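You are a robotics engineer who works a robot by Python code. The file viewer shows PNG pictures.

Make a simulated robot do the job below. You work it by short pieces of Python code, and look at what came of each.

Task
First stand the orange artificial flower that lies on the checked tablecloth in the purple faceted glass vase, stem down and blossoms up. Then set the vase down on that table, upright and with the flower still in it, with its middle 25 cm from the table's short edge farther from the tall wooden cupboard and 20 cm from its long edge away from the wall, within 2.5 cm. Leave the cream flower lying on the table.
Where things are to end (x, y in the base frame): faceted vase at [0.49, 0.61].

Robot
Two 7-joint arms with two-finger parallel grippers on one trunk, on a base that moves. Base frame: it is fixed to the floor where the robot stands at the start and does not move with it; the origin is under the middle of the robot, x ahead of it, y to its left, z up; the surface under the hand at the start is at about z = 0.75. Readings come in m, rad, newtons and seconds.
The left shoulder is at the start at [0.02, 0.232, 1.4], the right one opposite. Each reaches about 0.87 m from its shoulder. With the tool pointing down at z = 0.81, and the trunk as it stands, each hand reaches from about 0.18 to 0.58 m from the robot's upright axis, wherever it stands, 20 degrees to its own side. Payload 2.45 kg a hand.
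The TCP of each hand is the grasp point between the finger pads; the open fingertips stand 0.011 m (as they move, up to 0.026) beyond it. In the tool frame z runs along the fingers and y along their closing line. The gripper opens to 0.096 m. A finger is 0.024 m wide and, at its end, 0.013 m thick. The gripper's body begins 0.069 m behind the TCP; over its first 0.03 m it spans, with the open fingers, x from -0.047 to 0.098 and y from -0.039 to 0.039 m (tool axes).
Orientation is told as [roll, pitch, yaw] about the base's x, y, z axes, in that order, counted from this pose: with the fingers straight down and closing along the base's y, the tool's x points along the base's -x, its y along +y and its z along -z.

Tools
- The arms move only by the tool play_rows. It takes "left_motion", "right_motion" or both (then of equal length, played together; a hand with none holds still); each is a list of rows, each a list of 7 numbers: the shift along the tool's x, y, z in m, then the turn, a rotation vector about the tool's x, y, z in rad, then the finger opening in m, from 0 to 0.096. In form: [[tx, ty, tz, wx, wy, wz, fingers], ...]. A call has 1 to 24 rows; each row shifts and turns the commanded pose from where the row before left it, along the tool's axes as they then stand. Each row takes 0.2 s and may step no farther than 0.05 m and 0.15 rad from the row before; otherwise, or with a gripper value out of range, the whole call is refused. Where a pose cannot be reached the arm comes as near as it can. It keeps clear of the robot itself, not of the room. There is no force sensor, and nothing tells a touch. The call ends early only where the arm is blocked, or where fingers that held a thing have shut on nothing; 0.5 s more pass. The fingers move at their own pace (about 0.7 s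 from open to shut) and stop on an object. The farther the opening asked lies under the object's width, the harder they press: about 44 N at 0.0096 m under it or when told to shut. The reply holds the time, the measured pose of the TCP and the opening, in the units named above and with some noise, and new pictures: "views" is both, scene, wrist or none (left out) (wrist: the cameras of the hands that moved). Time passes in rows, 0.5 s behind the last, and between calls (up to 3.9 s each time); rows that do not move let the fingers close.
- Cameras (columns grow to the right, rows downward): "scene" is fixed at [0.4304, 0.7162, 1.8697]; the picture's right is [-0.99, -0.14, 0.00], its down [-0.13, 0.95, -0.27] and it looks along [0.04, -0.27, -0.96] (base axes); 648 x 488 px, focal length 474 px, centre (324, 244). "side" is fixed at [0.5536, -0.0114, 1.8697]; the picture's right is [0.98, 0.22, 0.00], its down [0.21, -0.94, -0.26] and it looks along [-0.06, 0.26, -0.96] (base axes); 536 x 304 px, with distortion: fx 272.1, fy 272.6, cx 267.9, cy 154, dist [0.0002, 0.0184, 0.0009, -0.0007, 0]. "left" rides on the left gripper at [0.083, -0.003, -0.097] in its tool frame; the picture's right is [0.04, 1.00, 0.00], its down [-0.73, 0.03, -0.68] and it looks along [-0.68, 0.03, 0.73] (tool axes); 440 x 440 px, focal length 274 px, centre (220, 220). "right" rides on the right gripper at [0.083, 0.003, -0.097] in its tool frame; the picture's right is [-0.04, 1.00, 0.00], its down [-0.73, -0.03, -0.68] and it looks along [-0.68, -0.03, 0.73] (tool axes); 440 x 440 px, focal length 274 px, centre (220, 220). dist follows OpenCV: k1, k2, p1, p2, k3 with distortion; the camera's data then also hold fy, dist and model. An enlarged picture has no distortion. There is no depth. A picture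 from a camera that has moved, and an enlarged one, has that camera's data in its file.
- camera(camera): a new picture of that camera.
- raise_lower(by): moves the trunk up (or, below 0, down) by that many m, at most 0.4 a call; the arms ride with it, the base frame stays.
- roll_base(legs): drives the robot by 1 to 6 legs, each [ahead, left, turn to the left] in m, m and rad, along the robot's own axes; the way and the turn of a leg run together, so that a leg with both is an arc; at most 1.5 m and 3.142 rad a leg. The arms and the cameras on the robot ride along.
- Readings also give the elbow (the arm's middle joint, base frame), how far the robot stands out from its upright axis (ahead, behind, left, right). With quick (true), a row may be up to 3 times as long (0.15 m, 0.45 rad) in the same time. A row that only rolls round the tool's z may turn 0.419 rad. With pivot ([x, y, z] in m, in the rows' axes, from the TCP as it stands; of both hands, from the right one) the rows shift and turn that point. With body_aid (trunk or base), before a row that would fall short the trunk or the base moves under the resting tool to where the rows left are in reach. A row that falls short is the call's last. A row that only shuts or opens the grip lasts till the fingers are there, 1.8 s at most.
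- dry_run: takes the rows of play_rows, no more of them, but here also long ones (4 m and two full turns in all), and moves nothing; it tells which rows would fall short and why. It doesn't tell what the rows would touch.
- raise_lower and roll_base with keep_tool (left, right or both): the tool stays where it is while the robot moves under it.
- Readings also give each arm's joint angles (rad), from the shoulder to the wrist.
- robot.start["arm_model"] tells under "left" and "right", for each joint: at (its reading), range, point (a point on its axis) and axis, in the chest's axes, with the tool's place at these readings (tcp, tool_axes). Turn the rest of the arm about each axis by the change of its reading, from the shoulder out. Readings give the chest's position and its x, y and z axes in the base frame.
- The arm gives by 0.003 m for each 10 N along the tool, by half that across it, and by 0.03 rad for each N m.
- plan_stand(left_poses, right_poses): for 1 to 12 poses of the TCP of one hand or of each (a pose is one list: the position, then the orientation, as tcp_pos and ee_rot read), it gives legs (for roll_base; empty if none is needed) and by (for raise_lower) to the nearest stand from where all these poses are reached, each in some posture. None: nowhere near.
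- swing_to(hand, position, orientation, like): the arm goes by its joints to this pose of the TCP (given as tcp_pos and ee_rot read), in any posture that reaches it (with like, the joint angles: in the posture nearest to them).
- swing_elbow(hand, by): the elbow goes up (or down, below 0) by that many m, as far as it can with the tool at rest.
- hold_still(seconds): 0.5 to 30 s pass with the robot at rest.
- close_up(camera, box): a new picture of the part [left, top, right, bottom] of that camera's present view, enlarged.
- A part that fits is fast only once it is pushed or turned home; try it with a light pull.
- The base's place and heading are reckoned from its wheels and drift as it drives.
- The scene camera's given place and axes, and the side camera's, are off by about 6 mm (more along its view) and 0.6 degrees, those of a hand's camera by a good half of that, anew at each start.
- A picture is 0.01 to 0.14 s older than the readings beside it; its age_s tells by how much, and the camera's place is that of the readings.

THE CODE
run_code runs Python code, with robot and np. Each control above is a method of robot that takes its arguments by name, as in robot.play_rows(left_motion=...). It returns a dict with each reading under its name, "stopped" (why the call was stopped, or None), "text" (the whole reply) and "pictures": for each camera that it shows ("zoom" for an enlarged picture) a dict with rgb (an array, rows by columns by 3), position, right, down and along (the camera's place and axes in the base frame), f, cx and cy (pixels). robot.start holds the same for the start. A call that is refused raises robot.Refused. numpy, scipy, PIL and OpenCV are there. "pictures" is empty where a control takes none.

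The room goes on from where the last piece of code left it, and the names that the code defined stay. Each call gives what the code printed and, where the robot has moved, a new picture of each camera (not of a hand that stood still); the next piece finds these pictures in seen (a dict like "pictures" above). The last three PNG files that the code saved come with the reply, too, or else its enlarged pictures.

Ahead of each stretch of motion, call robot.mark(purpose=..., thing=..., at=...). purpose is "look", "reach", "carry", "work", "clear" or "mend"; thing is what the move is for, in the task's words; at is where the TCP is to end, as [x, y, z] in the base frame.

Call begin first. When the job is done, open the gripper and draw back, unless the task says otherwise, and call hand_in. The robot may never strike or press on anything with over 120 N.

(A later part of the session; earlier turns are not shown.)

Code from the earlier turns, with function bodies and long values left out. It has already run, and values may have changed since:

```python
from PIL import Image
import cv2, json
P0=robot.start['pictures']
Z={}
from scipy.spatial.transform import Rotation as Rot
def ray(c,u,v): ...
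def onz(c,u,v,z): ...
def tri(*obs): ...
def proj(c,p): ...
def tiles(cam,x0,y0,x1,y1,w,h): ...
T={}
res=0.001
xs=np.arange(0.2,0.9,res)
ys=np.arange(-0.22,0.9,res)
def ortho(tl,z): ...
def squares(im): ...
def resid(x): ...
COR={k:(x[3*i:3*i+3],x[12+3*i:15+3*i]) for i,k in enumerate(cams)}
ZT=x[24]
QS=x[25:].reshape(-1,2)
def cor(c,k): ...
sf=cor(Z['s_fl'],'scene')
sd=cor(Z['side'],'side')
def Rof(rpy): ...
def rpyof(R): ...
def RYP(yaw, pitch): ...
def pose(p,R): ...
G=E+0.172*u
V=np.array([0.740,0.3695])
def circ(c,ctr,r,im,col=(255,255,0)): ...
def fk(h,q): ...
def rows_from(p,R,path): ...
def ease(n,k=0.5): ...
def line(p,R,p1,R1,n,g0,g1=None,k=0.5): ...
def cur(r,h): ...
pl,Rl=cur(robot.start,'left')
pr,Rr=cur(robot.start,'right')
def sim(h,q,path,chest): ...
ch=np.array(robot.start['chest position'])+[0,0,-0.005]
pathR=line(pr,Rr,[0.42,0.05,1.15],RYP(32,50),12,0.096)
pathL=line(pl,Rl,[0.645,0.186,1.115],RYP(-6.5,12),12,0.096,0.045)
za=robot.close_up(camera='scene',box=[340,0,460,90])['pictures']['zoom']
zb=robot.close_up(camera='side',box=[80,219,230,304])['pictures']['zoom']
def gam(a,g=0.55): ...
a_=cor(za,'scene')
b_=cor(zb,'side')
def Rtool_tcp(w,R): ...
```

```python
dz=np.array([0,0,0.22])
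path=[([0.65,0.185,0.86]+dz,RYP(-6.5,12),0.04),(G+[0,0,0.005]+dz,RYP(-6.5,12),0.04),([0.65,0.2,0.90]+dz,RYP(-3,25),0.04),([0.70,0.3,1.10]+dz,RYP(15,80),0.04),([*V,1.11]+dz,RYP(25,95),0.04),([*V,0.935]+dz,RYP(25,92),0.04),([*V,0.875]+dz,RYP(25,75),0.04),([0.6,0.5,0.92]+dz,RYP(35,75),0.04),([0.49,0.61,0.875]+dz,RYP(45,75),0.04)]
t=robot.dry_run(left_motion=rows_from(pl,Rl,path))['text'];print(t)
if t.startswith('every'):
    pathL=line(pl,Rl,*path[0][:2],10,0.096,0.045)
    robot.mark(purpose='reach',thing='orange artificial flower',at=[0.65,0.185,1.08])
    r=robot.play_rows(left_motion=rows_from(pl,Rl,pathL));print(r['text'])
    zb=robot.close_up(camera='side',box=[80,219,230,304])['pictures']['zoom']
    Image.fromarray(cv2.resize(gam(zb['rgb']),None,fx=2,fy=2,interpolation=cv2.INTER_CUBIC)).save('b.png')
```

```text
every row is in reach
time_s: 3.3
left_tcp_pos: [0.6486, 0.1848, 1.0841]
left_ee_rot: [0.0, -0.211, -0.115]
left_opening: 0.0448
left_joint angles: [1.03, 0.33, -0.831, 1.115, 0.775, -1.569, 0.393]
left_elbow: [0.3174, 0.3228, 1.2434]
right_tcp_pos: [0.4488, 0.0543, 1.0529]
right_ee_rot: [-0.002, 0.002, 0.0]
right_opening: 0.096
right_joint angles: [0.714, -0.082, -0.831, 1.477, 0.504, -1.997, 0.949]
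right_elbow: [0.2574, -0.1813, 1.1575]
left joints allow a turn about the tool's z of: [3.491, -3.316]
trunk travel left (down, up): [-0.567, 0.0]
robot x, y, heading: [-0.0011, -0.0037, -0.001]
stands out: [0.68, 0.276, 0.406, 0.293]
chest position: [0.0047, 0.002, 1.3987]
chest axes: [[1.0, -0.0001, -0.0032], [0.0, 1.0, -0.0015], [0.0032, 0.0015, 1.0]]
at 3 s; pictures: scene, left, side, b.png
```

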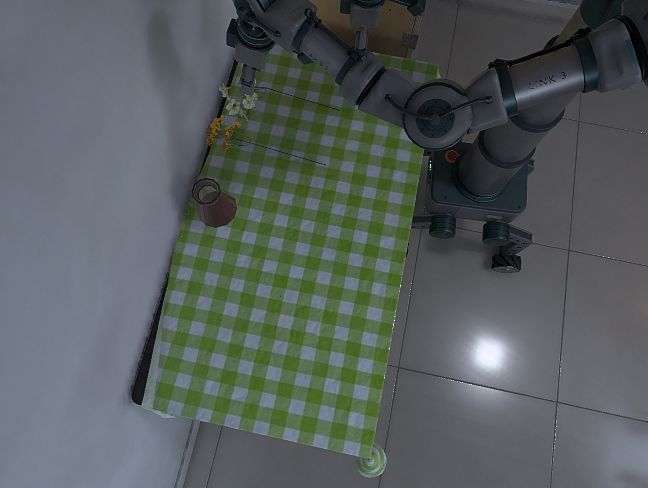

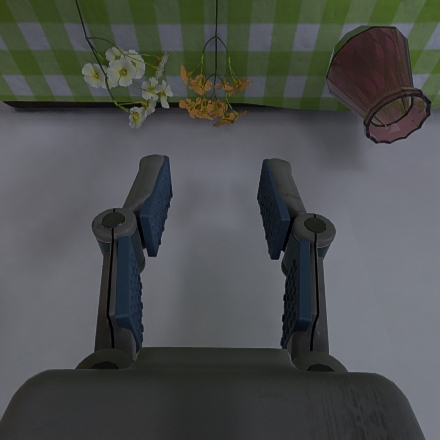

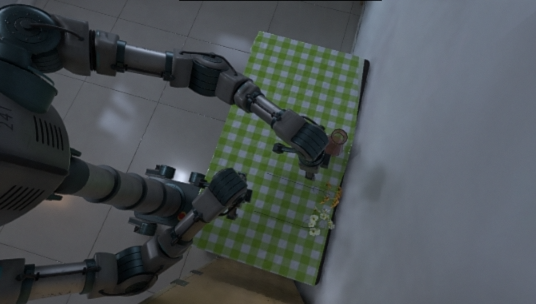

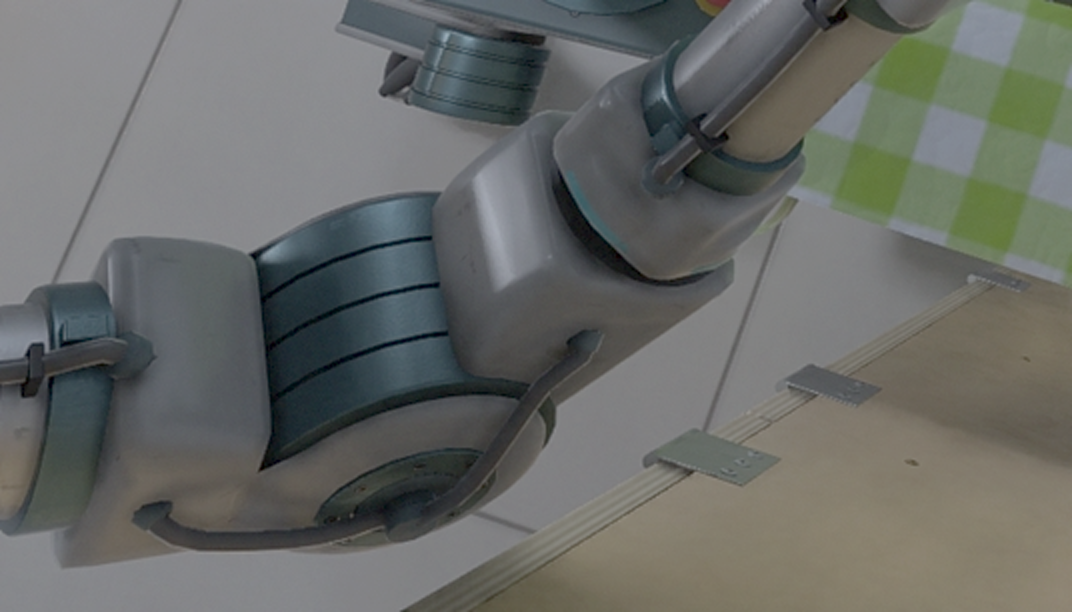

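```python
L1=seen['left']
Z['l1_fl']=robot.close_up(camera='left',box=[150,0,280,130])['pictures']['zoom']
Z['l1_v']=robot.close_up(camera='left',box=[310,20,440,150])['pictures']['zoom']
robot.mark(purpose='reach',thing='orange artificial flower',at=[0.65,0.185,0.865])
r=robot.raise_lower(by=-0.215);print(r['text'])
Z['l2_fl']=robot.close_up(camera='left',box=[110,20,330,240])['pictures']['zoom']
Image.fromarray(np.hstack([gam(Z[k]['rgb'],0.7) for k in['l1_fl','l1_v','l2_fl']])).save('a.png')
```

```text
time_s: 6.5
left_tcp_pos: [0.6487, 0.1847, 0.8696]
left_ee_rot: [0.0, -0.212, -0.115]
left_opening: 0.0448
left_joint angles: [0.962, 0.248, -0.583, 1.168, 0.562, -1.679, 0.298]
left_elbow: [0.3115, 0.3006, 1.0005]
right_tcp_pos: [0.449, 0.0552, 0.8397]
right_ee_rot: [-0.002, 0.002, 0.0]
right_opening: 0.096
right_joint angles: [0.73, -0.086, -0.822, 1.511, 0.485, -2.021, 0.951]
right_elbow: [0.2626, -0.1812, 0.9377]
trunk travel left (down, up): [-0.352, 0.215]
robot x, y, heading: [-0.001, -0.0037, -0.001]
stands out: [0.679, 0.276, 0.379, 0.294]
chest position: [0.0135, 0.0014, 1.1843]
chest axes: [[0.999, -0.0001, -0.0438], [0.0, 1.0, -0.0013], [0.0438, 0.0013, 0.999]]
at 6 s; pictures: scene, right, left, side, a.png
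```

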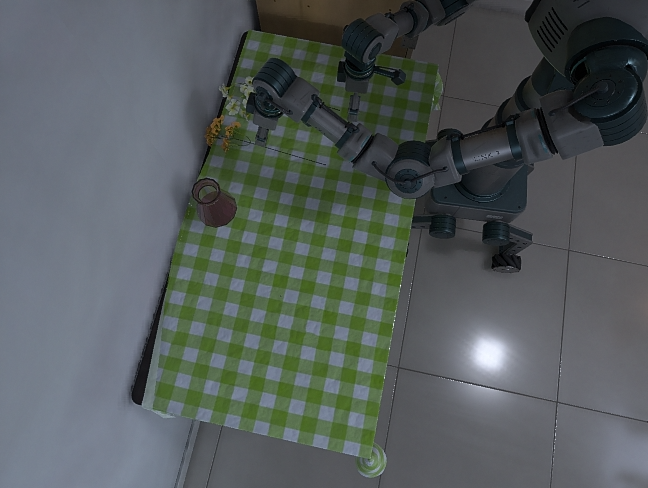

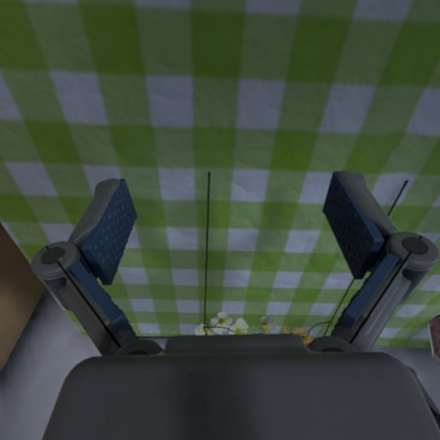

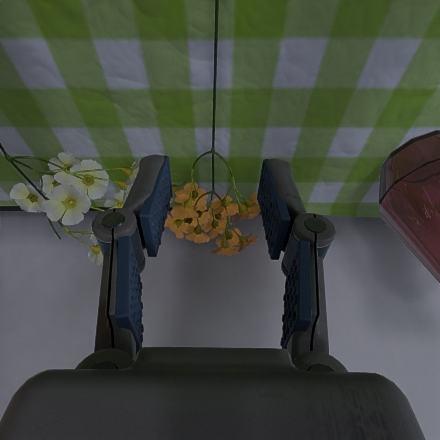

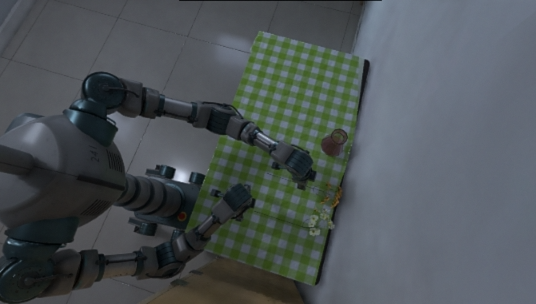

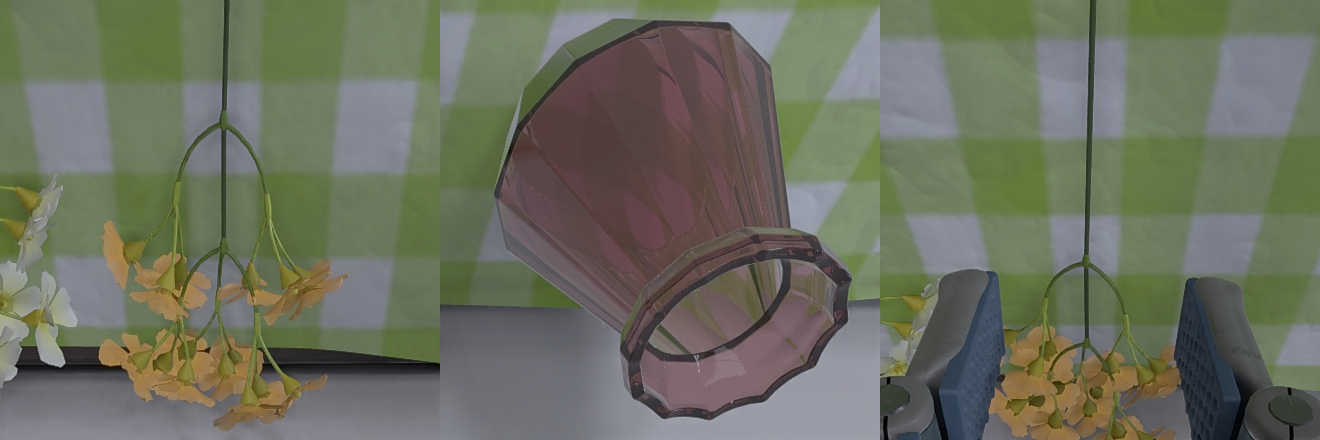

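```python
print(tri((Z['l1_fl'],224,123),(Z['l2_fl'],206,262)))
print(tri((Z['l1_fl'],224,123),(Z['l2_fl'],206,262),(sf,252,312),(sd,263,171)))
print('rim',tri((Z['l1_v'],298,333),(Z['l_vase'],202,360)))
print('end R',tri((seen['right'],407,181),(Z['r_fl'],324,27)))
zb=robot.close_up(camera='side',box=[145,235,225,290])['pictures']['zoom']
za=robot.close_up(camera='scene',box=[380,0,460,60])['pictures']['zoom']
Image.fromarray(cv2.resize(gam(zb['rgb']),None,fx=2,fy=2,interpolation=cv2.INTER_CUBIC)).save('b.png');Image.fromarray(gam(za['rgb'])).save('a.png')
# table height from the left camera alone
for z in [0.748,0.751,0.754,0.757,0.760]:
    o=[squares(ortho([c],z)) for c in (seen['left'],L1,P0['left'])]
    out=[]
    for oo in o:
        d=[p-QS[np.linalg.norm(QS-p,axis=1).argmin()] for p in oo if np.linalg.norm(p-[0.66,0.2])<0.2]
        out.append((len(d),np.mean(d,0).round(4) if d else None))
    print(z,out)
```

```text
(array([0.6952, 0.1749, 0.7753]), [0.0009, 0.0009])
(array([0.6951, 0.1771, 0.7759]), [0.003, 0.0013, 0.0015, 0.003])
rim (array([0.7365, 0.3655, 0.908 ]), [0.0019, 0.0019])
end R (array([0.5012, 0.2052, 0.7483]), [0.0003, 0.0003])
0.748 [(8, array([ 0.0021, -0.0031])), (6, array([ 0.0012, -0.0147])), (16, array([ 0.0062, -0.0075]))]
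0.751 [(8, array([ 0.0001, -0.0033])), (6, array([ 0.0114, -0.0057])), (17, array([ 0.0038, -0.0064]))]
0.754 [(8, array([-0.0019, -0.0035])), (6, array([ 0.01  , -0.0059])), (17, array([ 0.0016, -0.0052]))]
0.757 [(8, array([-0.0038, -0.0037])), (6, array([ 0.0086, -0.0061])), (17, array([-0.0006, -0.004 ]))]
0.76 [(8, array([-0.0058, -0.0039])), (6, array([ 0.0073, -0.0063])), (17, array([-0.0028, -0.0029]))]
at 6 s; pictures: b.png, a.png
```

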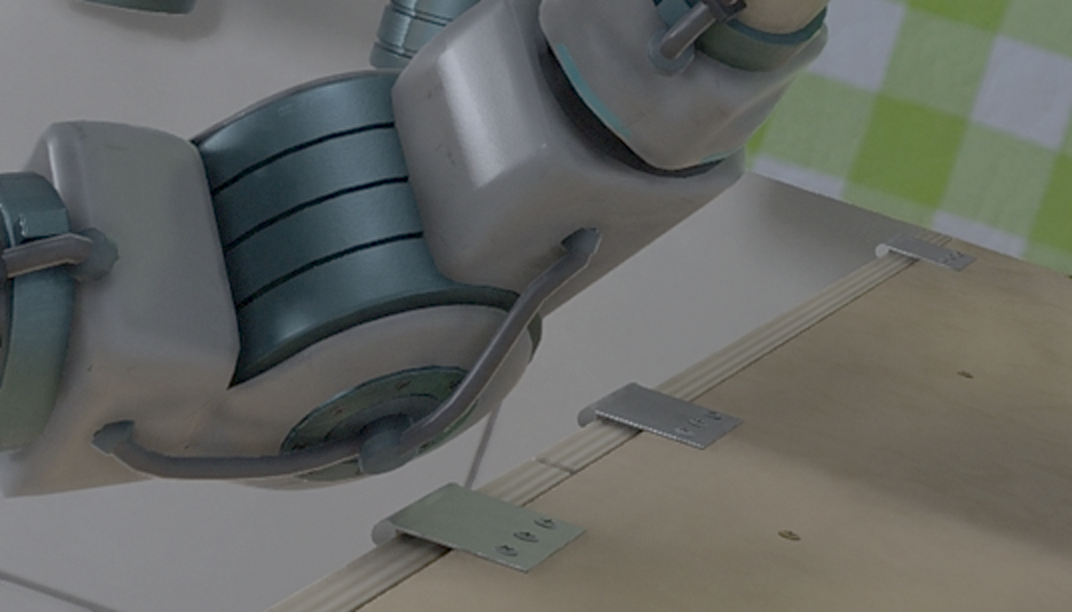

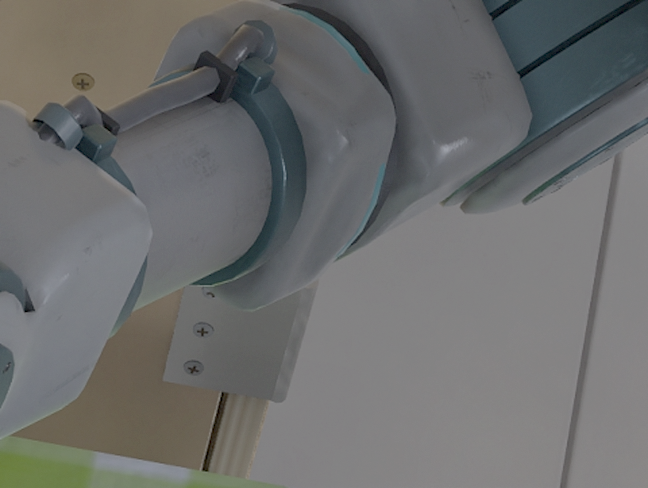

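```python
pl,Rl=cur(r,'left')
Rg=RYP(-6.5,12);pg=np.array([0.667,0.1805,0.7855])
robot.mark(purpose='reach',thing='orange artificial flower',at=pg.tolist())
rows=rows_from(pl,Rl,line(pl,Rl,pg,Rg,6,0.045,0.028,k=0.8))+[[0,0,0,0,0,0,0.028],[0,0,0,0,0,0,0.0]]
t=robot.dry_run(left_motion=rows)['text'];print(t)
if t.startswith('every'):
    r=robot.play_rows(left_motion=rows);print(r['text'])
    Z['g']=robot.close_up(camera='left',box=[130,90,300,260])['pictures']['zoom']
```

```text
every row is in reach
time_s: 8.8
left_tcp_pos: [0.6689, 0.181, 0.7852]
left_ee_rot: [-0.003, -0.211, -0.114]
left_opening: 0.0015
left_joint angles: [0.955, 0.166, -0.607, 0.867, 0.52, -1.424, 0.216]
left_elbow: [0.3135, 0.273, 0.9954]
right_tcp_pos: [0.4493, 0.055, 0.8389]
right_ee_rot: [-0.002, 0.002, 0.0]
right_opening: 0.096
right_joint angles: [0.73, -0.086, -0.822, 1.51, 0.483, -2.019, 0.951]
right_elbow: [0.2626, -0.1812, 0.9377]
left joints allow a turn about the tool's z of: [3.316, -3.142]
trunk travel left (down, up): [-0.352, 0.215]
robot x, y, heading: [-0.0011, -0.0037, -0.001]
stands out: [0.699, 0.276, 0.35, 0.294]
chest position: [0.0139, 0.0013, 1.1841]
chest axes: [[0.999, -0.0001, -0.0443], [0.0, 1.0, -0.0012], [0.0443, 0.0012, 0.999]]
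at 10 s; pictures: scene, left, side, 049_zoom.png
```

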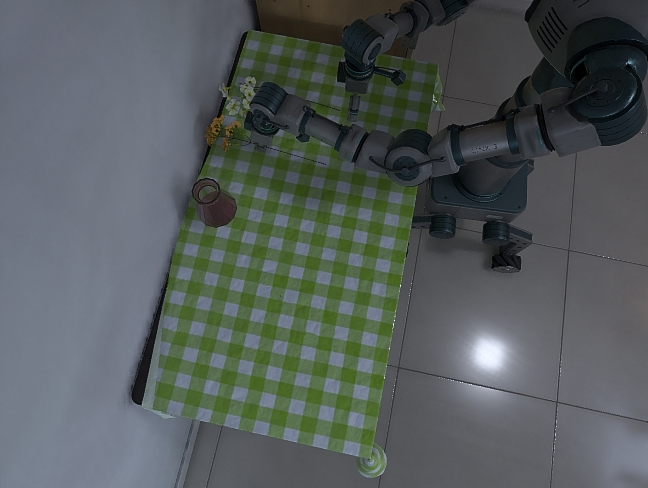

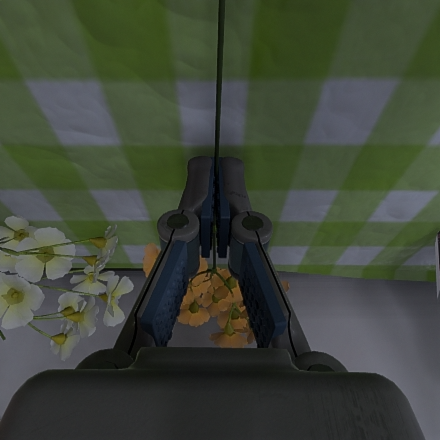

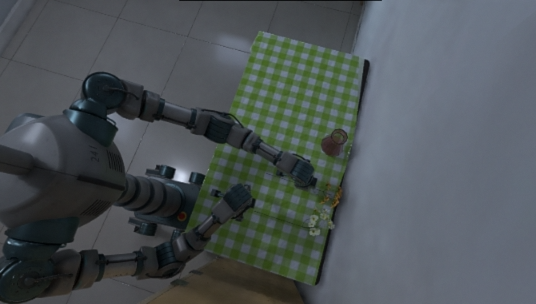

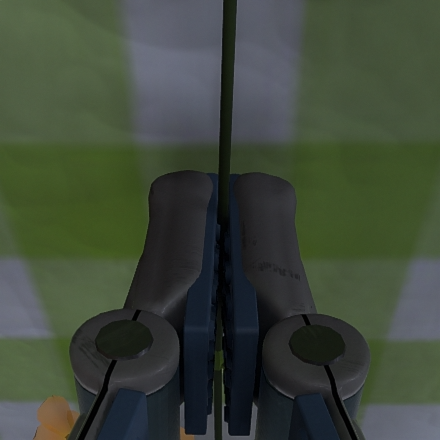

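```python
from scipy.interpolate import CubicSpline,PchipInterpolator
pl,Rl=cur(r,'left')
E2=np.array([0.499,0.2005,0.7545]);F2=np.array([0.695,0.178,0.776])
tipT=Rl.T@(E2-pl);forkT=Rl.T@(F2-pl);print(tipT,forkT)
V=np.array([0.739,0.3675])
def sim2(h,r,path):
    A=np.array(r['chest axes']).T;c=np.array(r['chest position'])+[0,0,-0.006]
    o=sim(h,r[h+'_joint angles'],[(A.T@(np.array(p)-c),A.T@R,g) for p,R,g in path],np.zeros(3))
    return [(q,A@e+c,A@w+c) for q,e,w in o]
def spl(ts,W,n,g,k=0.5):
    f=PchipInterpolator(ts,np.array(W,float));out=[]
    for s in ease(n,k):
        w=f(s);out.append((w[:3],RYP(w[3],w[4]),w[5] if len(w)>5 else g))
    return out
Ri=RYP(28,94);pi_=np.r_[V,0.935]-Ri@tipT;print(pi_)
W=[[*pl,-6.5,12.1],[0.657,0.190,0.87,-5,17],[0.66,0.24,1.0,7,52],[0.69,0.315,1.09,21,83],[*pi_,28,94]]
pa=spl([0,0.2,0.52,0.82,1],W,19,0.0,k=0.6)
rows=rows_from(pl,Rl,pa);A=np.array(rows);print(np.linalg.norm(A[:,:3],axis=1).max(),np.linalg.norm(A[:,3:6],axis=1).max())
pb=line(pi_,Ri,pi_-[0,0,0.17],RYP(28,90),6,0)
pc=line(*pb[-1][:2],[*V,0.875],RYP(28,75),4,0);pd=line(*pc[-1][:2],[0.49,0.61,0.88],RYP(52,75),6,0)
for (q,e,w),(p,R,g) in zip(sim2('left',r,pa+pb+pc+pd),pa+pb+pc+pd):print(q.round(2),e.round(3),(p+R@tipT).round(3))
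print(robot.dry_run(left_motion=rows_from(pl,Rl,pa+[pb[-1],pc[-1],pd[-1]]))['text'])
```

```text
[ 0.1737  0.     -0.0058] [-0.0238  0.      0.0145]
[0.7334 0.3645 1.1086]
0.02991204882854312 0.16460680024929575
[ 0.97  0.18 -0.6   0.89  0.53 -1.46  0.22] [0.317 0.273 0.994] [0.497 0.201 0.765]
[ 0.96  0.2  -0.59  0.96  0.53 -1.5   0.24] [0.315 0.28  0.993] [0.494 0.201 0.779]
[ 0.95  0.22 -0.59  1.04  0.53 -1.54  0.26] [0.312 0.288 0.991] [0.491 0.202 0.794]
[ 0.94  0.25 -0.57  1.13  0.53 -1.58  0.29] [0.309 0.297 0.99 ] [0.49  0.203 0.81 ]
[ 0.94  0.27 -0.56  1.21  0.53 -1.62  0.32] [0.308 0.305 0.991] [0.49  0.205 0.827]
[ 0.93  0.3  -0.54  1.32  0.52 -1.63  0.36] [0.303 0.316 0.989] [0.494 0.207 0.841]
[ 0.89  0.34 -0.52  1.45  0.48 -1.6   0.42] [0.294 0.33  0.983] [0.502 0.209 0.849]
[ 0.85  0.38 -0.5   1.58  0.4  -1.55  0.49] [0.283 0.344 0.976] [0.516 0.213 0.854]
[ 0.81  0.42 -0.49  1.68  0.31 -1.49  0.56] [0.271 0.356 0.969] [0.534 0.219 0.86 ]
[ 0.78  0.45 -0.48  1.76  0.21 -1.43  0.62] [0.263 0.365 0.965] [0.553 0.229 0.869]
[ 0.77  0.46 -0.47  1.8   0.1  -1.37  0.67] [0.258 0.371 0.963] [0.576 0.241 0.88 ]
[ 0.76  0.48 -0.47  1.81 -0.02 -1.3   0.72] [0.254 0.375 0.962] [0.603 0.258 0.892]
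[ 0.75  0.48 -0.46  1.79 -0.14 -1.23  0.78] [0.253 0.376 0.962] [0.63  0.277 0.905]
[ 0.75  0.48 -0.46  1.76 -0.25 -1.16  0.83] [0.253 0.376 0.962] [0.654 0.296 0.915]
[ 0.76  0.48 -0.45  1.71 -0.34 -1.11  0.88] [0.255 0.375 0.963] [0.675 0.314 0.921]
[ 0.77  0.47 -0.45  1.65 -0.43 -1.05  0.93] [0.258 0.373 0.965] [0.695 0.331 0.927]
[ 0.79  0.46 -0.45  1.58 -0.5  -1.    0.97] [0.263 0.37  0.969] [0.713 0.346 0.931]
[ 0.81  0.45 -0.45  1.52 -0.55 -0.96  1.01] [0.268 0.367 0.972] [0.728 0.358 0.934]
[ 0.83  0.44 -0.45  1.47 -0.6  -0.93  1.05] [0.272 0.364 0.975] [0.739 0.368 0.935]
[ 0.8   0.43 -0.45  1.46 -0.63 -0.91  1.08] [0.267 0.362 0.968] [0.738 0.367 0.914]
[ 0.76  0.43 -0.45  1.43 -0.67 -0.89  1.14] [0.26  0.359 0.958] [0.736 0.366 0.885]
[ 0.72  0.41 -0.45  1.38 -0.73 -0.86  1.21] [0.253 0.355 0.949] [0.734 0.365 0.85 ]
[ 0.69  0.4  -0.46  1.33 -0.8  -0.82  1.29] [0.247 0.349 0.94 ] [0.731 0.363 0.815]
[ 0.67  0.38 -0.47  1.27 -0.86 -0.79  1.36] [0.243 0.344 0.934] [0.73  0.362 0.785]
[ 0.66  0.37 -0.47  1.22 -0.91 -0.78  1.42] [0.241 0.34  0.931] [0.728 0.362 0.765]
[ 0.67  0.36 -0.47  1.21 -0.84 -0.78  1.37] [0.242 0.339 0.931] [0.721 0.358 0.753]
[ 0.67  0.36 -0.47  1.19 -0.75 -0.78  1.31] [0.244 0.337 0.932] [0.711 0.353 0.735]
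[ 0.68  0.35 -0.47  1.15 -0.65 -0.79  1.25] [0.247 0.335 0.934] [0.701 0.347 0.719]
[ 0.69  0.35 -0.47  1.13 -0.59 -0.79  1.21] [0.25  0.333 0.936] [0.694 0.344 0.709]
[ 0.61  0.41 -0.43  1.26 -0.57 -0.85  1.2 ] [0.225 0.355 0.925] [0.666 0.371 0.709]
[ 0.5   0.5  -0.37  1.41 -0.54 -0.93  1.21] [0.19  0.384 0.916] [0.624 0.41  0.71 ]
[ 0.36  0.59 -0.29  1.55 -0.52 -1.    1.23] [0.148 0.414 0.914] [0.576 0.456 0.711]
[ 0.22  0.68 -0.19  1.65 -0.49 -1.05  1.27] [0.107 0.441 0.919] [0.528 0.502 0.712]
[ 0.09  0.75 -0.1   1.71 -0.47 -1.07  1.32] [0.073 0.461 0.928] [0.487 0.543 0.713]
[-0.    0.79 -0.02  1.74 -0.45 -1.08  1.35] [0.049 0.473 0.936] [0.459 0.57  0.714]
every row is in reach
at 10 s; pictures: scene, side
```

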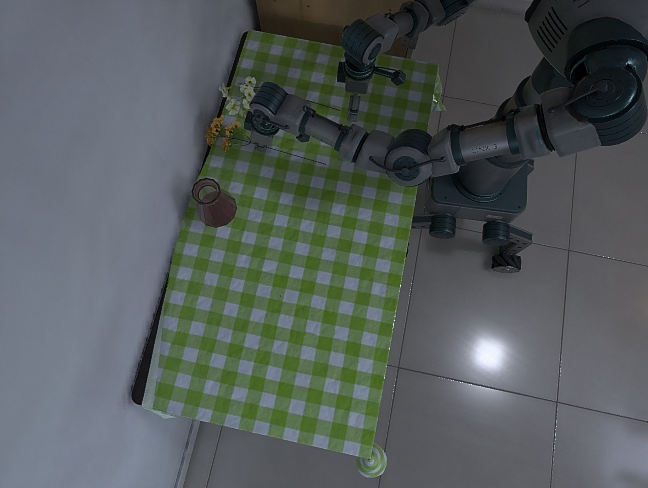

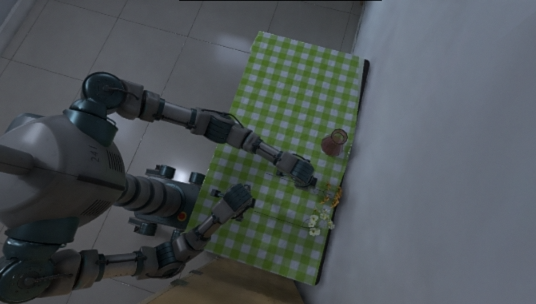

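```python
pa=spl([0,0.2,0.52,0.82,1],W,22,0.0,k=0.6)
rows=rows_from(pl,Rl,pa);print(np.linalg.norm(np.array(rows)[:,3:6],axis=1).max())
robot.mark(purpose='carry',thing='orange artificial flower',at=pi_.tolist())
r=robot.play_rows(left_motion=rows);print(r['text'])
pl,Rl=cur(r,'left')
def zoom_at(cam,p,hw):
    c=cor(P0[cam],cam);u_,v_=proj(c,p);hh=hw*c['rgb'].shape[0]/c['rgb'].shape[1]
    return cor(robot.close_up(camera=cam,box=[int(u_-hw),int(v_-hh),int(u_+hw),int(v_+hh)])['pictures']['zoom'],cam)
def show(cs,pts=(),name='a.png',g=0.65):
    ims=[]
    for c in cs:
        im=gam(c['rgb'],g).copy()
        for p in pts:
            q=proj(c,p);cv2.circle(im,(int(q[0]),int(q[1])),5,(255,0,0),1)
        ims.append(np.pad(im,((0,488-im.shape[0]),(0,0),(0,0))))
    Image.fromarray(np.hstack(ims)).save(name)
za=zoom_at('scene',[*V,0.98],70);zb=zoom_at('side',[*V,0.98],50)
show([za,zb],[pl+Rl@tipT,pl+Rl@forkT])
```

```text
0.14266535635438382
time_s: 14.5
left_tcp_pos: [0.7315, 0.363, 1.1091]
left_ee_rot: [3.111, -1.502, -2.617]
left_opening: 0.0015
left_joint angles: [0.815, 0.44, -0.459, 1.496, -0.614, -0.956, 1.056]
left_elbow: [0.2662, 0.3669, 0.9766]
right_tcp_pos: [0.4497, 0.055, 0.8386]
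right_ee_rot: [-0.002, 0.002, 0.0]
right_opening: 0.096
right_joint angles: [0.73, -0.084, -0.822, 1.51, 0.483, -2.016, 0.949]
right_elbow: [0.2599, -0.1785, 0.9374]
left joints allow a turn about the tool's z of: [5.236, -3.142]
trunk travel left (down, up): [-0.352, 0.215]
robot x, y, heading: [-0.0011, -0.0037, -0.001]
stands out: [0.761, 0.276, 0.445, 0.293]
chest position: [0.0139, 0.0024, 1.1834]
chest axes: [[0.999, -0.0001, -0.0439], [0.0, 1.0, -0.002], [0.0439, 0.002, 0.999]]
at 15 s; pictures: scene, left, side, a.png
```

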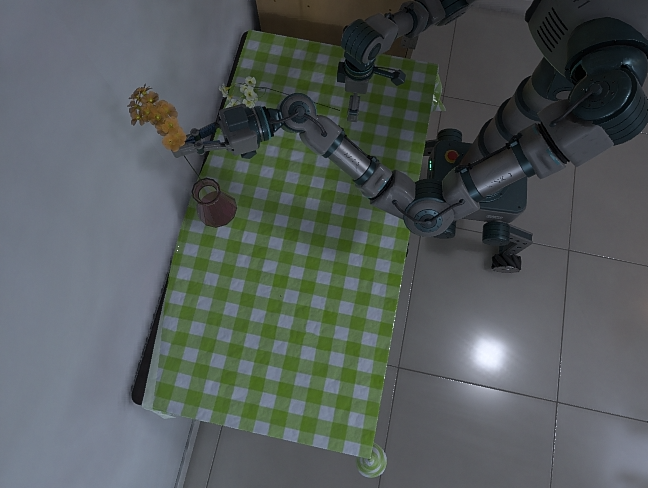

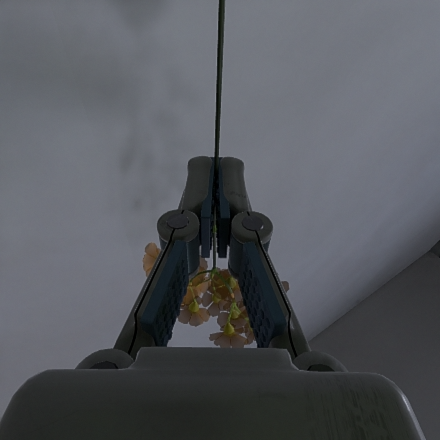

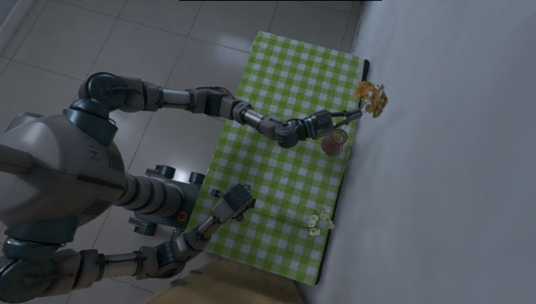

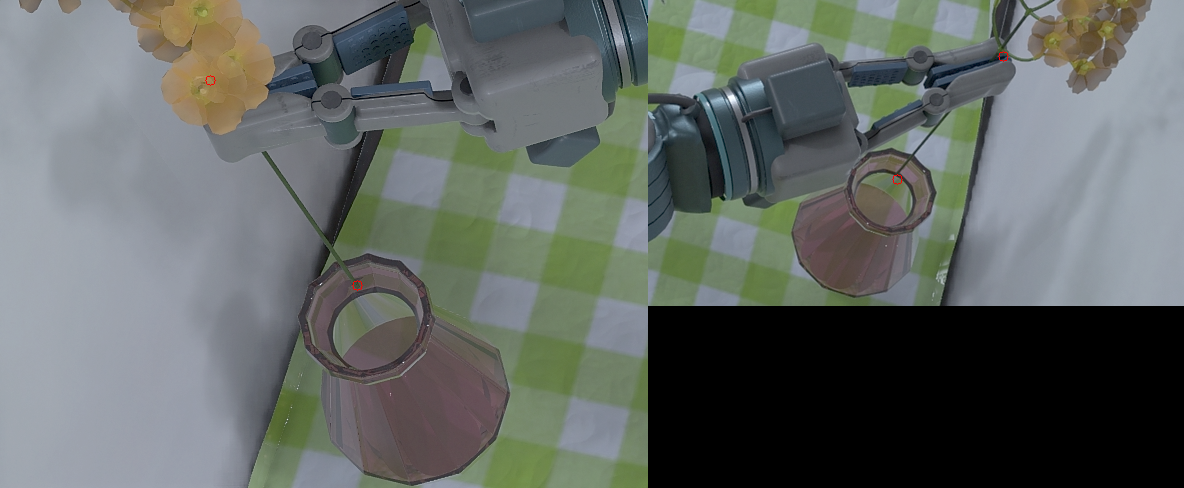

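```python
za=zoom_at('scene',[*V,0.92],28);zb=zoom_at('side',[*V,0.92],24)
show([za,zb],[])
print(pl+Rl@tipT,proj(za,pl+Rl@tipT),proj(zb,pl+Rl@tipT))
zc=zoom_at('scene',[*V,1.18],70);zd=zoom_at('side',[*V,1.18],50)
show([zc,zd],[],'b.png')
```

```text
[0.7367 0.3663 0.9355] [327.1078 214.0537] [273.8848 146.7067]
at 15 s; pictures: a.png, b.png
```

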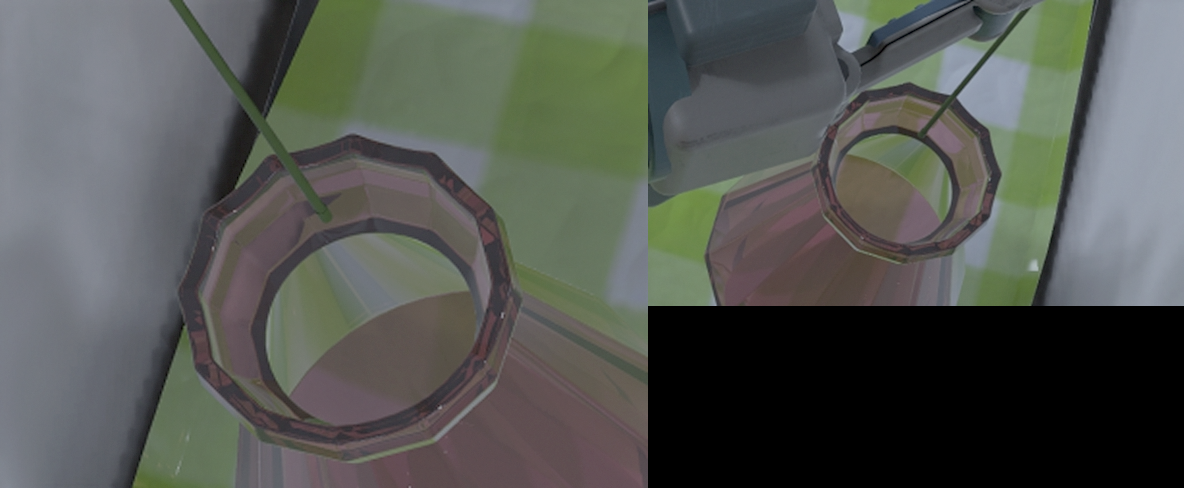

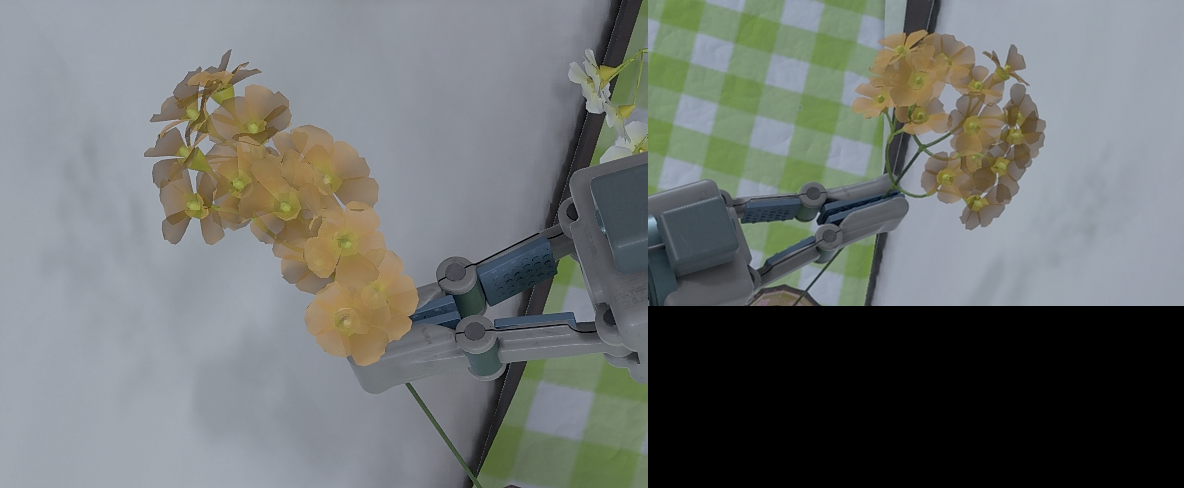

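```python
tp=tri((za,326,217),(zb,273,136));rm=tri((za,351,299),(zb,259,173));print(tp,rm)
if np.linalg.norm((tp[0]-rm[0])[:2])<0.008:
    hd=np.array([np.cos(np.radians(28)),np.sin(np.radians(28))])
    Rj=RYP(28,87);tipE=np.r_[V-0.012*hd,0.772]
    tip0=pl+Rl@tipT;pa=[]
    for s in ease(12,0.8):
        s2=max(0,(s-0.25)/0.75);R=RYP(28,94-7*s2)
        t=np.r_[tip0[:2]+(tipE[:2]-tip0[:2])*s2,tip0[2]+(tipE[2]-tip0[2])*s]
        pa.append((t-R@tipT,R,0.0))
    print(pa[-1][0])
    robot.mark(purpose='carry',thing='orange artificial flower',at=pa[-1][0].tolist())
    r=robot.play_rows(left_motion=rows_from(pl,Rl,pa));print(r['text'])
    pl,Rl=cur(r,'left')
    za=zoom_at('scene',[*V,0.9],60);zb=zoom_at('side',[*V,0.9],45)
    show([za,zb],[pl+Rl@tipT])
```

```text
(array([0.7354, 0.3683, 0.9393]), [0.0002, 0.0002]) (array([0.74  , 0.3696, 0.901 ]), [0.0001, 0.0001])
[0.7416 0.3688 0.9451]
time_s: 17.8
left_tcp_pos: [0.7426, 0.3709, 0.9439]
left_ee_rot: [0.006, -1.516, 0.48]
left_opening: 0.0015
left_joint angles: [0.689, 0.379, -0.48, 1.236, -0.791, -0.798, 1.332]
left_elbow: [0.2473, 0.3465, 0.9424]
right_tcp_pos: [0.4496, 0.0549, 0.8387]
right_ee_rot: [-0.002, 0.002, 0.0]
right_opening: 0.096
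right_joint angles: [0.73, -0.086, -0.822, 1.51, 0.485, -2.018, 0.949]
right_elbow: [0.2618, -0.177, 0.9343]
left joints allow a turn about the tool's z of: [5.411, -3.491]
trunk travel left (down, up): [-0.352, 0.215]
robot x, y, heading: [-0.0011, -0.0037, -0.001]
stands out: [0.77, 0.276, 0.423, 0.293]
chest position: [0.0134, 0.0025, 1.1842]
chest axes: [[0.999, -0.0001, -0.0441], [0.0, 1.0, -0.0019], [0.0441, 0.0019, 0.999]]
at 18 s; pictures: scene, left, side, a.png
```

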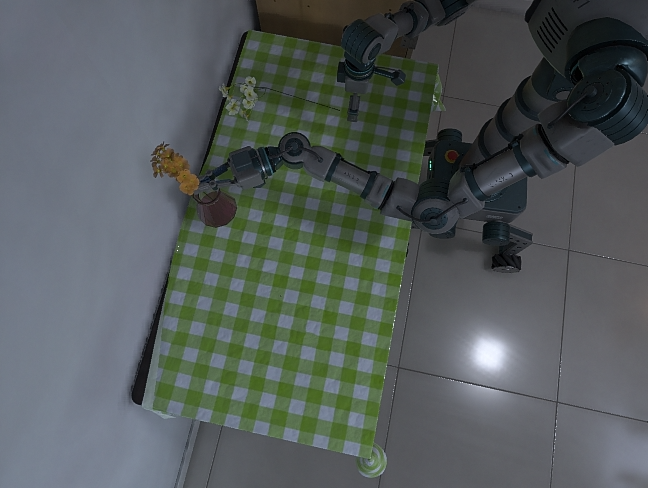

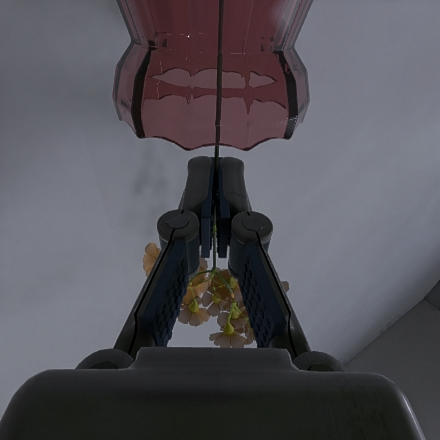

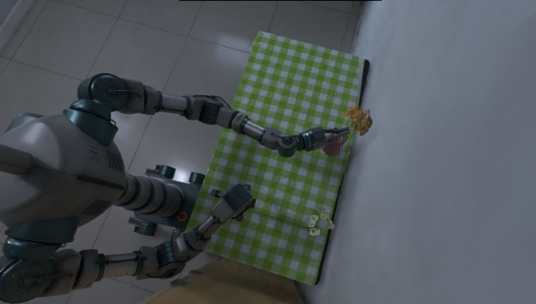

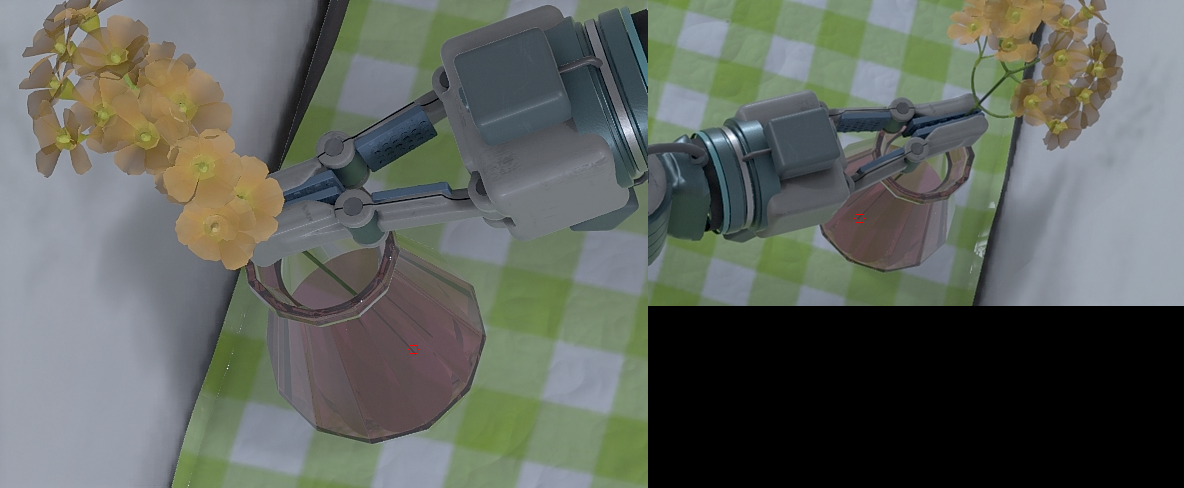

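```python
c=seen['left']
for nm,a,b in[('cone',(117,0),(313,0)),('neck',(133,42),(293,48)),('cup low',(117,66),(306,72)),('cup',(112,94),(309,100)),('rim',(120,120),(301,123))]:
    out=[]
    for uv in(a,b):
        o,d=ray(c,*uv);t=((V-o[:2])@d[:2])/(d[:2]@d[:2]);p=o+t*d;out.append((round(np.linalg.norm(p[:2]-V),4),round(p[2],4)))
    print(nm,out)
robot.mark(purpose='clear',thing='orange artificial flower',at=pl.tolist())
r=robot.play_rows(left_motion=[[0,0,0,0,0,0,g] for g in(0.014,0.05,0.096)]);print(r['text'])
za=zoom_at('scene',[*V,0.92],70);zb=zoom_at('side',[*V,0.92],55)
show([za,zb],[])
```

```text
cone [(np.float64(0.0293), np.float64(0.8704)), (np.float64(0.0227), np.float64(0.8685))]
neck [(np.float64(0.0268), np.float64(0.8795)), (np.float64(0.0198), np.float64(0.8794))]
cup low [(np.float64(0.0321), np.float64(0.885)), (np.float64(0.0248), np.float64(0.885))]
cup [(np.float64(0.0349), np.float64(0.892)), (np.float64(0.0274), np.float64(0.8923))]
rim [(np.float64(0.0341), np.float64(0.8997)), (np.float64(0.0266), np.float64(0.8996))]
time_s: 19.6
left_tcp_pos: [0.7431, 0.371, 0.9444]
left_ee_rot: [0.023, -1.517, 0.466]
left_opening: 0.0961
left_joint angles: [0.691, 0.377, -0.478, 1.232, -0.794, -0.796, 1.332]
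left_elbow: [0.2465, 0.3466, 0.9435]
right_tcp_pos: [0.4496, 0.055, 0.8387]
right_ee_rot: [-0.002, 0.002, 0.0]
right_opening: 0.096
right_joint angles: [0.73, -0.086, -0.822, 1.51, 0.485, -2.018, 0.949]
right_elbow: [0.2618, -0.177, 0.9343]
left joints allow a turn about the tool's z of: [5.411, -3.491]
trunk travel left (down, up): [-0.352, 0.215]
robot x, y, heading: [-0.0011, -0.0037, -0.001]
stands out: [0.78, 0.276, 0.429, 0.293]
chest position: [0.0134, 0.0025, 1.1842]
chest axes: [[0.999, -0.0001, -0.0441], [0.0, 1.0, -0.0019], [0.0441, 0.0019, 0.999]]
at 20 s; pictures: scene, left, side, a.png
```

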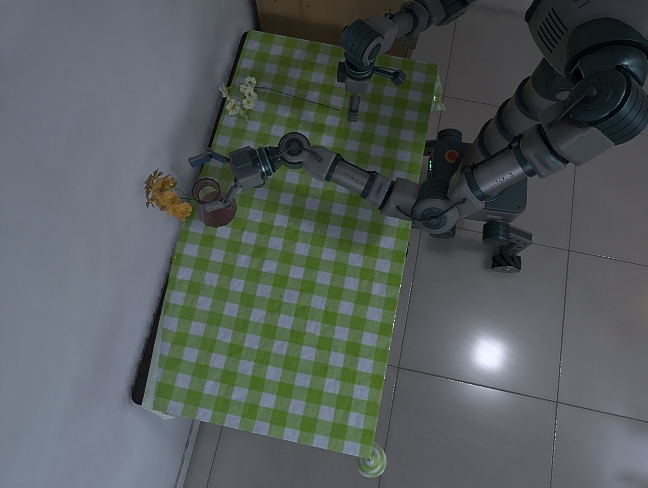

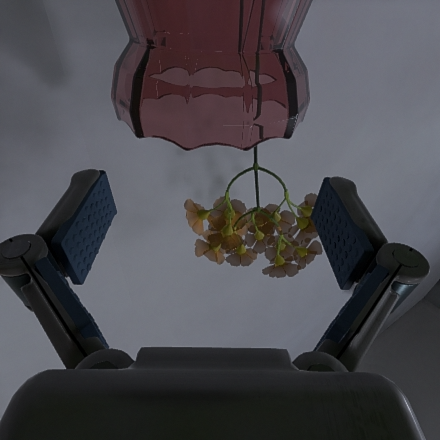

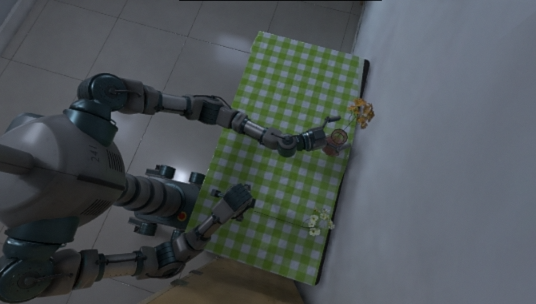

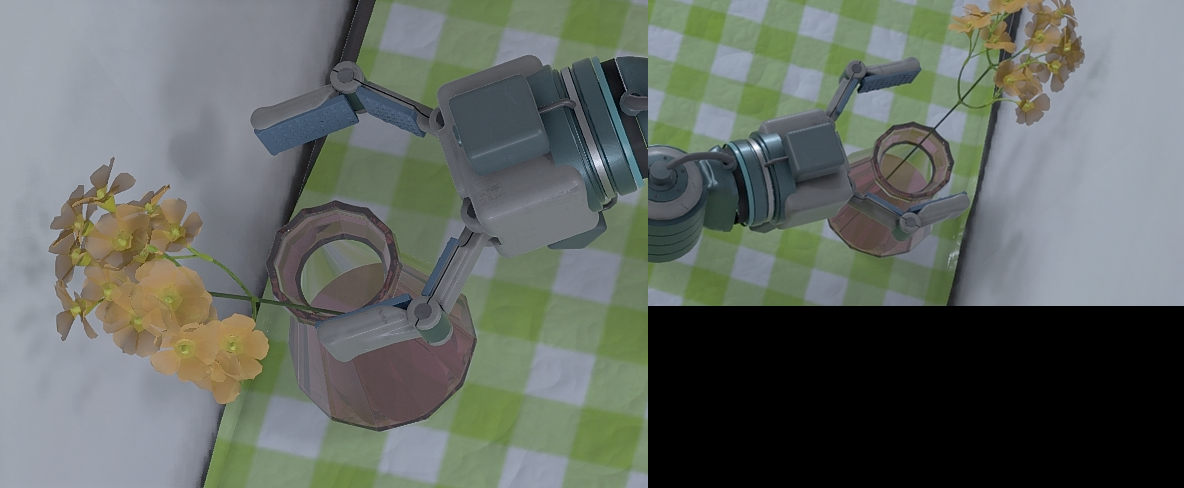

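```python
pl,Rl=cur(r,'left')
Rv=RYP(28,78);pv=np.array([0.7395,0.3665,0.871])
robot.mark(purpose='reach',thing='purple faceted glass vase',at=pv.tolist())
rows=rows_from(pl,Rl,line(pl,Rl,pv,Rv,6,0.096,0.088,k=0.8))+[[0,0,0,0,0,0,0.066],[0,0,0,0,0,0,0.048]]
t=robot.dry_run(left_motion=rows)['text'];print(t)
if t.startswith('every'):
    r=robot.play_rows(left_motion=rows);print(r['text'])
    za=zoom_at('scene',[*V,0.88],50);zb=zoom_at('side',[*V,0.88],40)
    show([za,zb],[[0.74,0.3696,0.901]])
```

```text
every row is in reach
time_s: 22.2
left_tcp_pos: [0.7386, 0.3656, 0.8718]
left_ee_rot: [-0.015, -1.364, 0.504]
left_opening: 0.0596
left_joint angles: [0.677, 0.344, -0.497, 1.117, -0.705, -0.778, 1.33]
left_elbow: [0.2433, 0.3328, 0.9356]
right_tcp_pos: [0.4495, 0.0549, 0.8388]
right_ee_rot: [-0.002, 0.002, 0.0]
right_opening: 0.096
right_joint angles: [0.73, -0.086, -0.822, 1.51, 0.485, -2.019, 0.949]
right_elbow: [0.2618, -0.177, 0.9343]
left joints allow a turn about the tool's z of: [5.411, -3.316]
trunk travel left (down, up): [-0.352, 0.215]
robot x, y, heading: [-0.0011, -0.0037, -0.001]
stands out: [0.78, 0.276, 0.414, 0.293]
chest position: [0.0132, 0.0023, 1.184]
chest axes: [[0.999, -0.0001, -0.0441], [0.0, 1.0, -0.0018], [0.0441, 0.0018, 0.999]]
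at 22 s; pictures: scene, left, side, a.png
```

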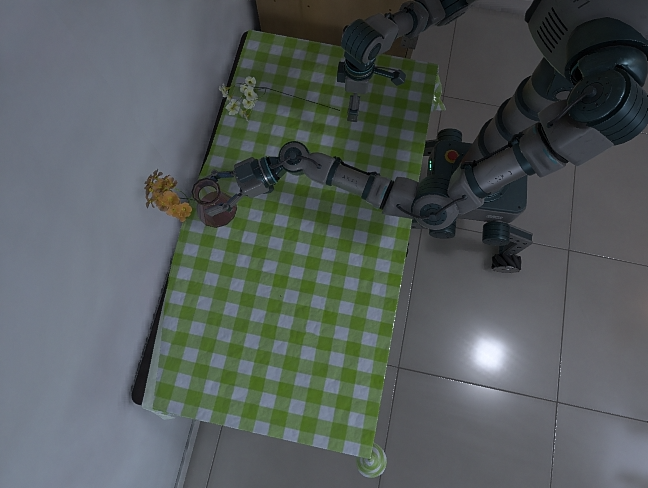

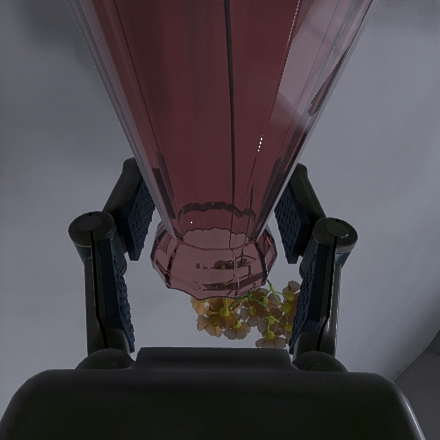

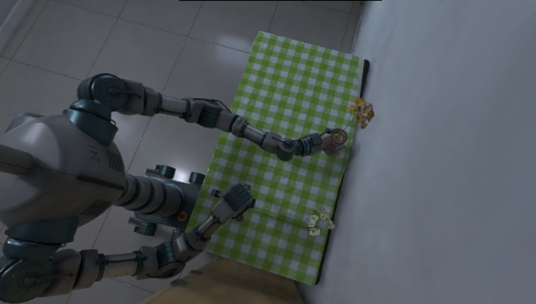

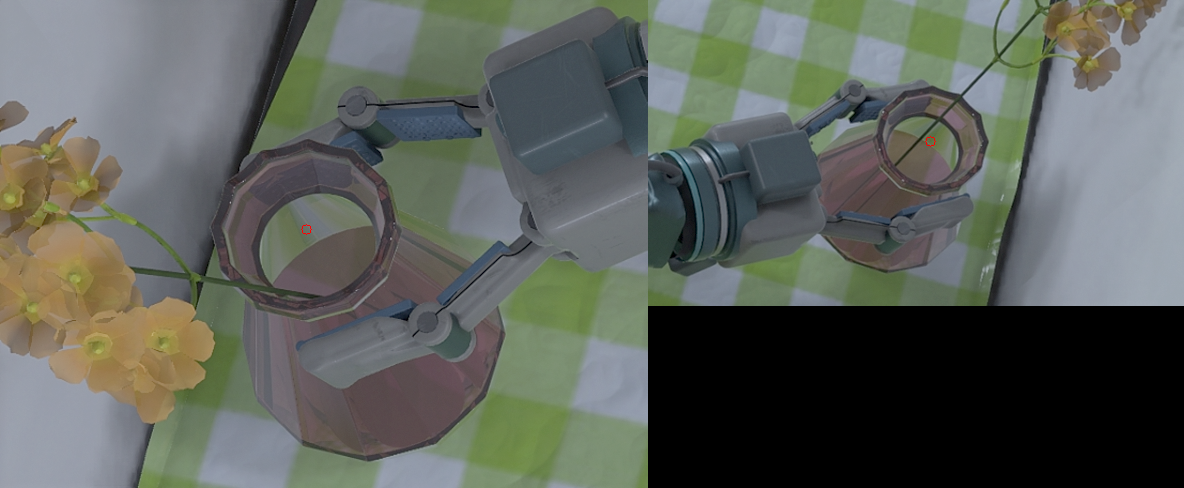

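```python
def o2w(k,px,py):
    c=T[k][0];d=np.array([xs[0]+px*res,ys[0]+py*res,0.755])-c['position'];dp,dr=COR[k];d=Rot.from_rotvec(dr).apply(d);o=c['position']+dp;return (o+d*(ZT-o[2])/d[2])[:2]
cA=o2w('scene',108,1087);cB=o2w('scene',33,73);cC=o2w('scene',640,1048)
e1=(cB-cA)/np.linalg.norm(cB-cA);e2=(cC-cA)/np.linalg.norm(cC-cA);print(cA,e1,e2,cA+0.25*e1+0.2*e2)
pl,Rl=cur(r,'left');LV0=seen['left'];zv=pl[2]
TG=np.array([0.489,0.607])
W=[[*pl,28,78],[0.728,0.372,zv+0.03,28.5,78],[0.615,0.487,zv+0.045,39,78],[0.497,0.599,zv+0.03,51,78],[*TG,zv+0.008,52,78]]
pa=spl([0,0.13,0.5,0.87,1],W,20,0.048,k=0.5)
rows=rows_from(pl,Rl,pa);print(np.linalg.norm(np.array(rows)[:,:3],axis=1).round(3))
t=robot.dry_run(left_motion=rows)['text'];print(t)
if t.startswith('every'):
    robot.mark(purpose='carry',thing='purple faceted glass vase',at=[*TG,float(zv)])
    r=robot.play_rows(left_motion=rows);print(r['text'])
    za=zoom_at('scene',[*TG,0.86],50);zb=zoom_at('side',[*TG,0.85],40)
    show([za,zb],[])
```

```text
[0.3069 0.8724] [-0.0678 -0.9977] [ 0.9977 -0.0681] [0.4894 0.6094]
[0.008 0.01  0.01  0.009 0.014 0.022 0.028 0.032 0.033 0.03  0.03  0.033
 0.032 0.028 0.022 0.014 0.008 0.008 0.008 0.006]
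every row is in reach
time_s: 26.4
left_tcp_pos: [0.4891, 0.6089, 0.88]
left_ee_rot: [0.023, -1.357, 0.879]
left_opening: 0.0596
left_joint angles: [-0.021, 0.78, -0.042, 1.744, -0.539, -1.073, 1.41]
left_elbow: [0.0429, 0.4723, 0.9373]
right_tcp_pos: [0.4497, 0.0551, 0.8386]
right_ee_rot: [-0.002, 0.002, 0.0]
right_opening: 0.096
right_joint angles: [0.73, -0.082, -0.82, 1.51, 0.487, -2.016, 0.948]
right_elbow: [0.2629, -0.1821, 0.9366]
left joints allow a turn about the tool's z of: [5.061, -5.585]
trunk travel left (down, up): [-0.352, 0.215]
robot x, y, heading: [-0.0011, -0.0037, -0.001]
stands out: [0.538, 0.276, 0.654, 0.291]
chest position: [0.0126, 0.0043, 1.1846]
chest axes: [[0.9991, -0.0001, -0.0431], [0.0, 1.0, -0.0037], [0.0431, 0.0037, 0.9991]]
at 26 s; pictures: scene, left, side, a.png
```

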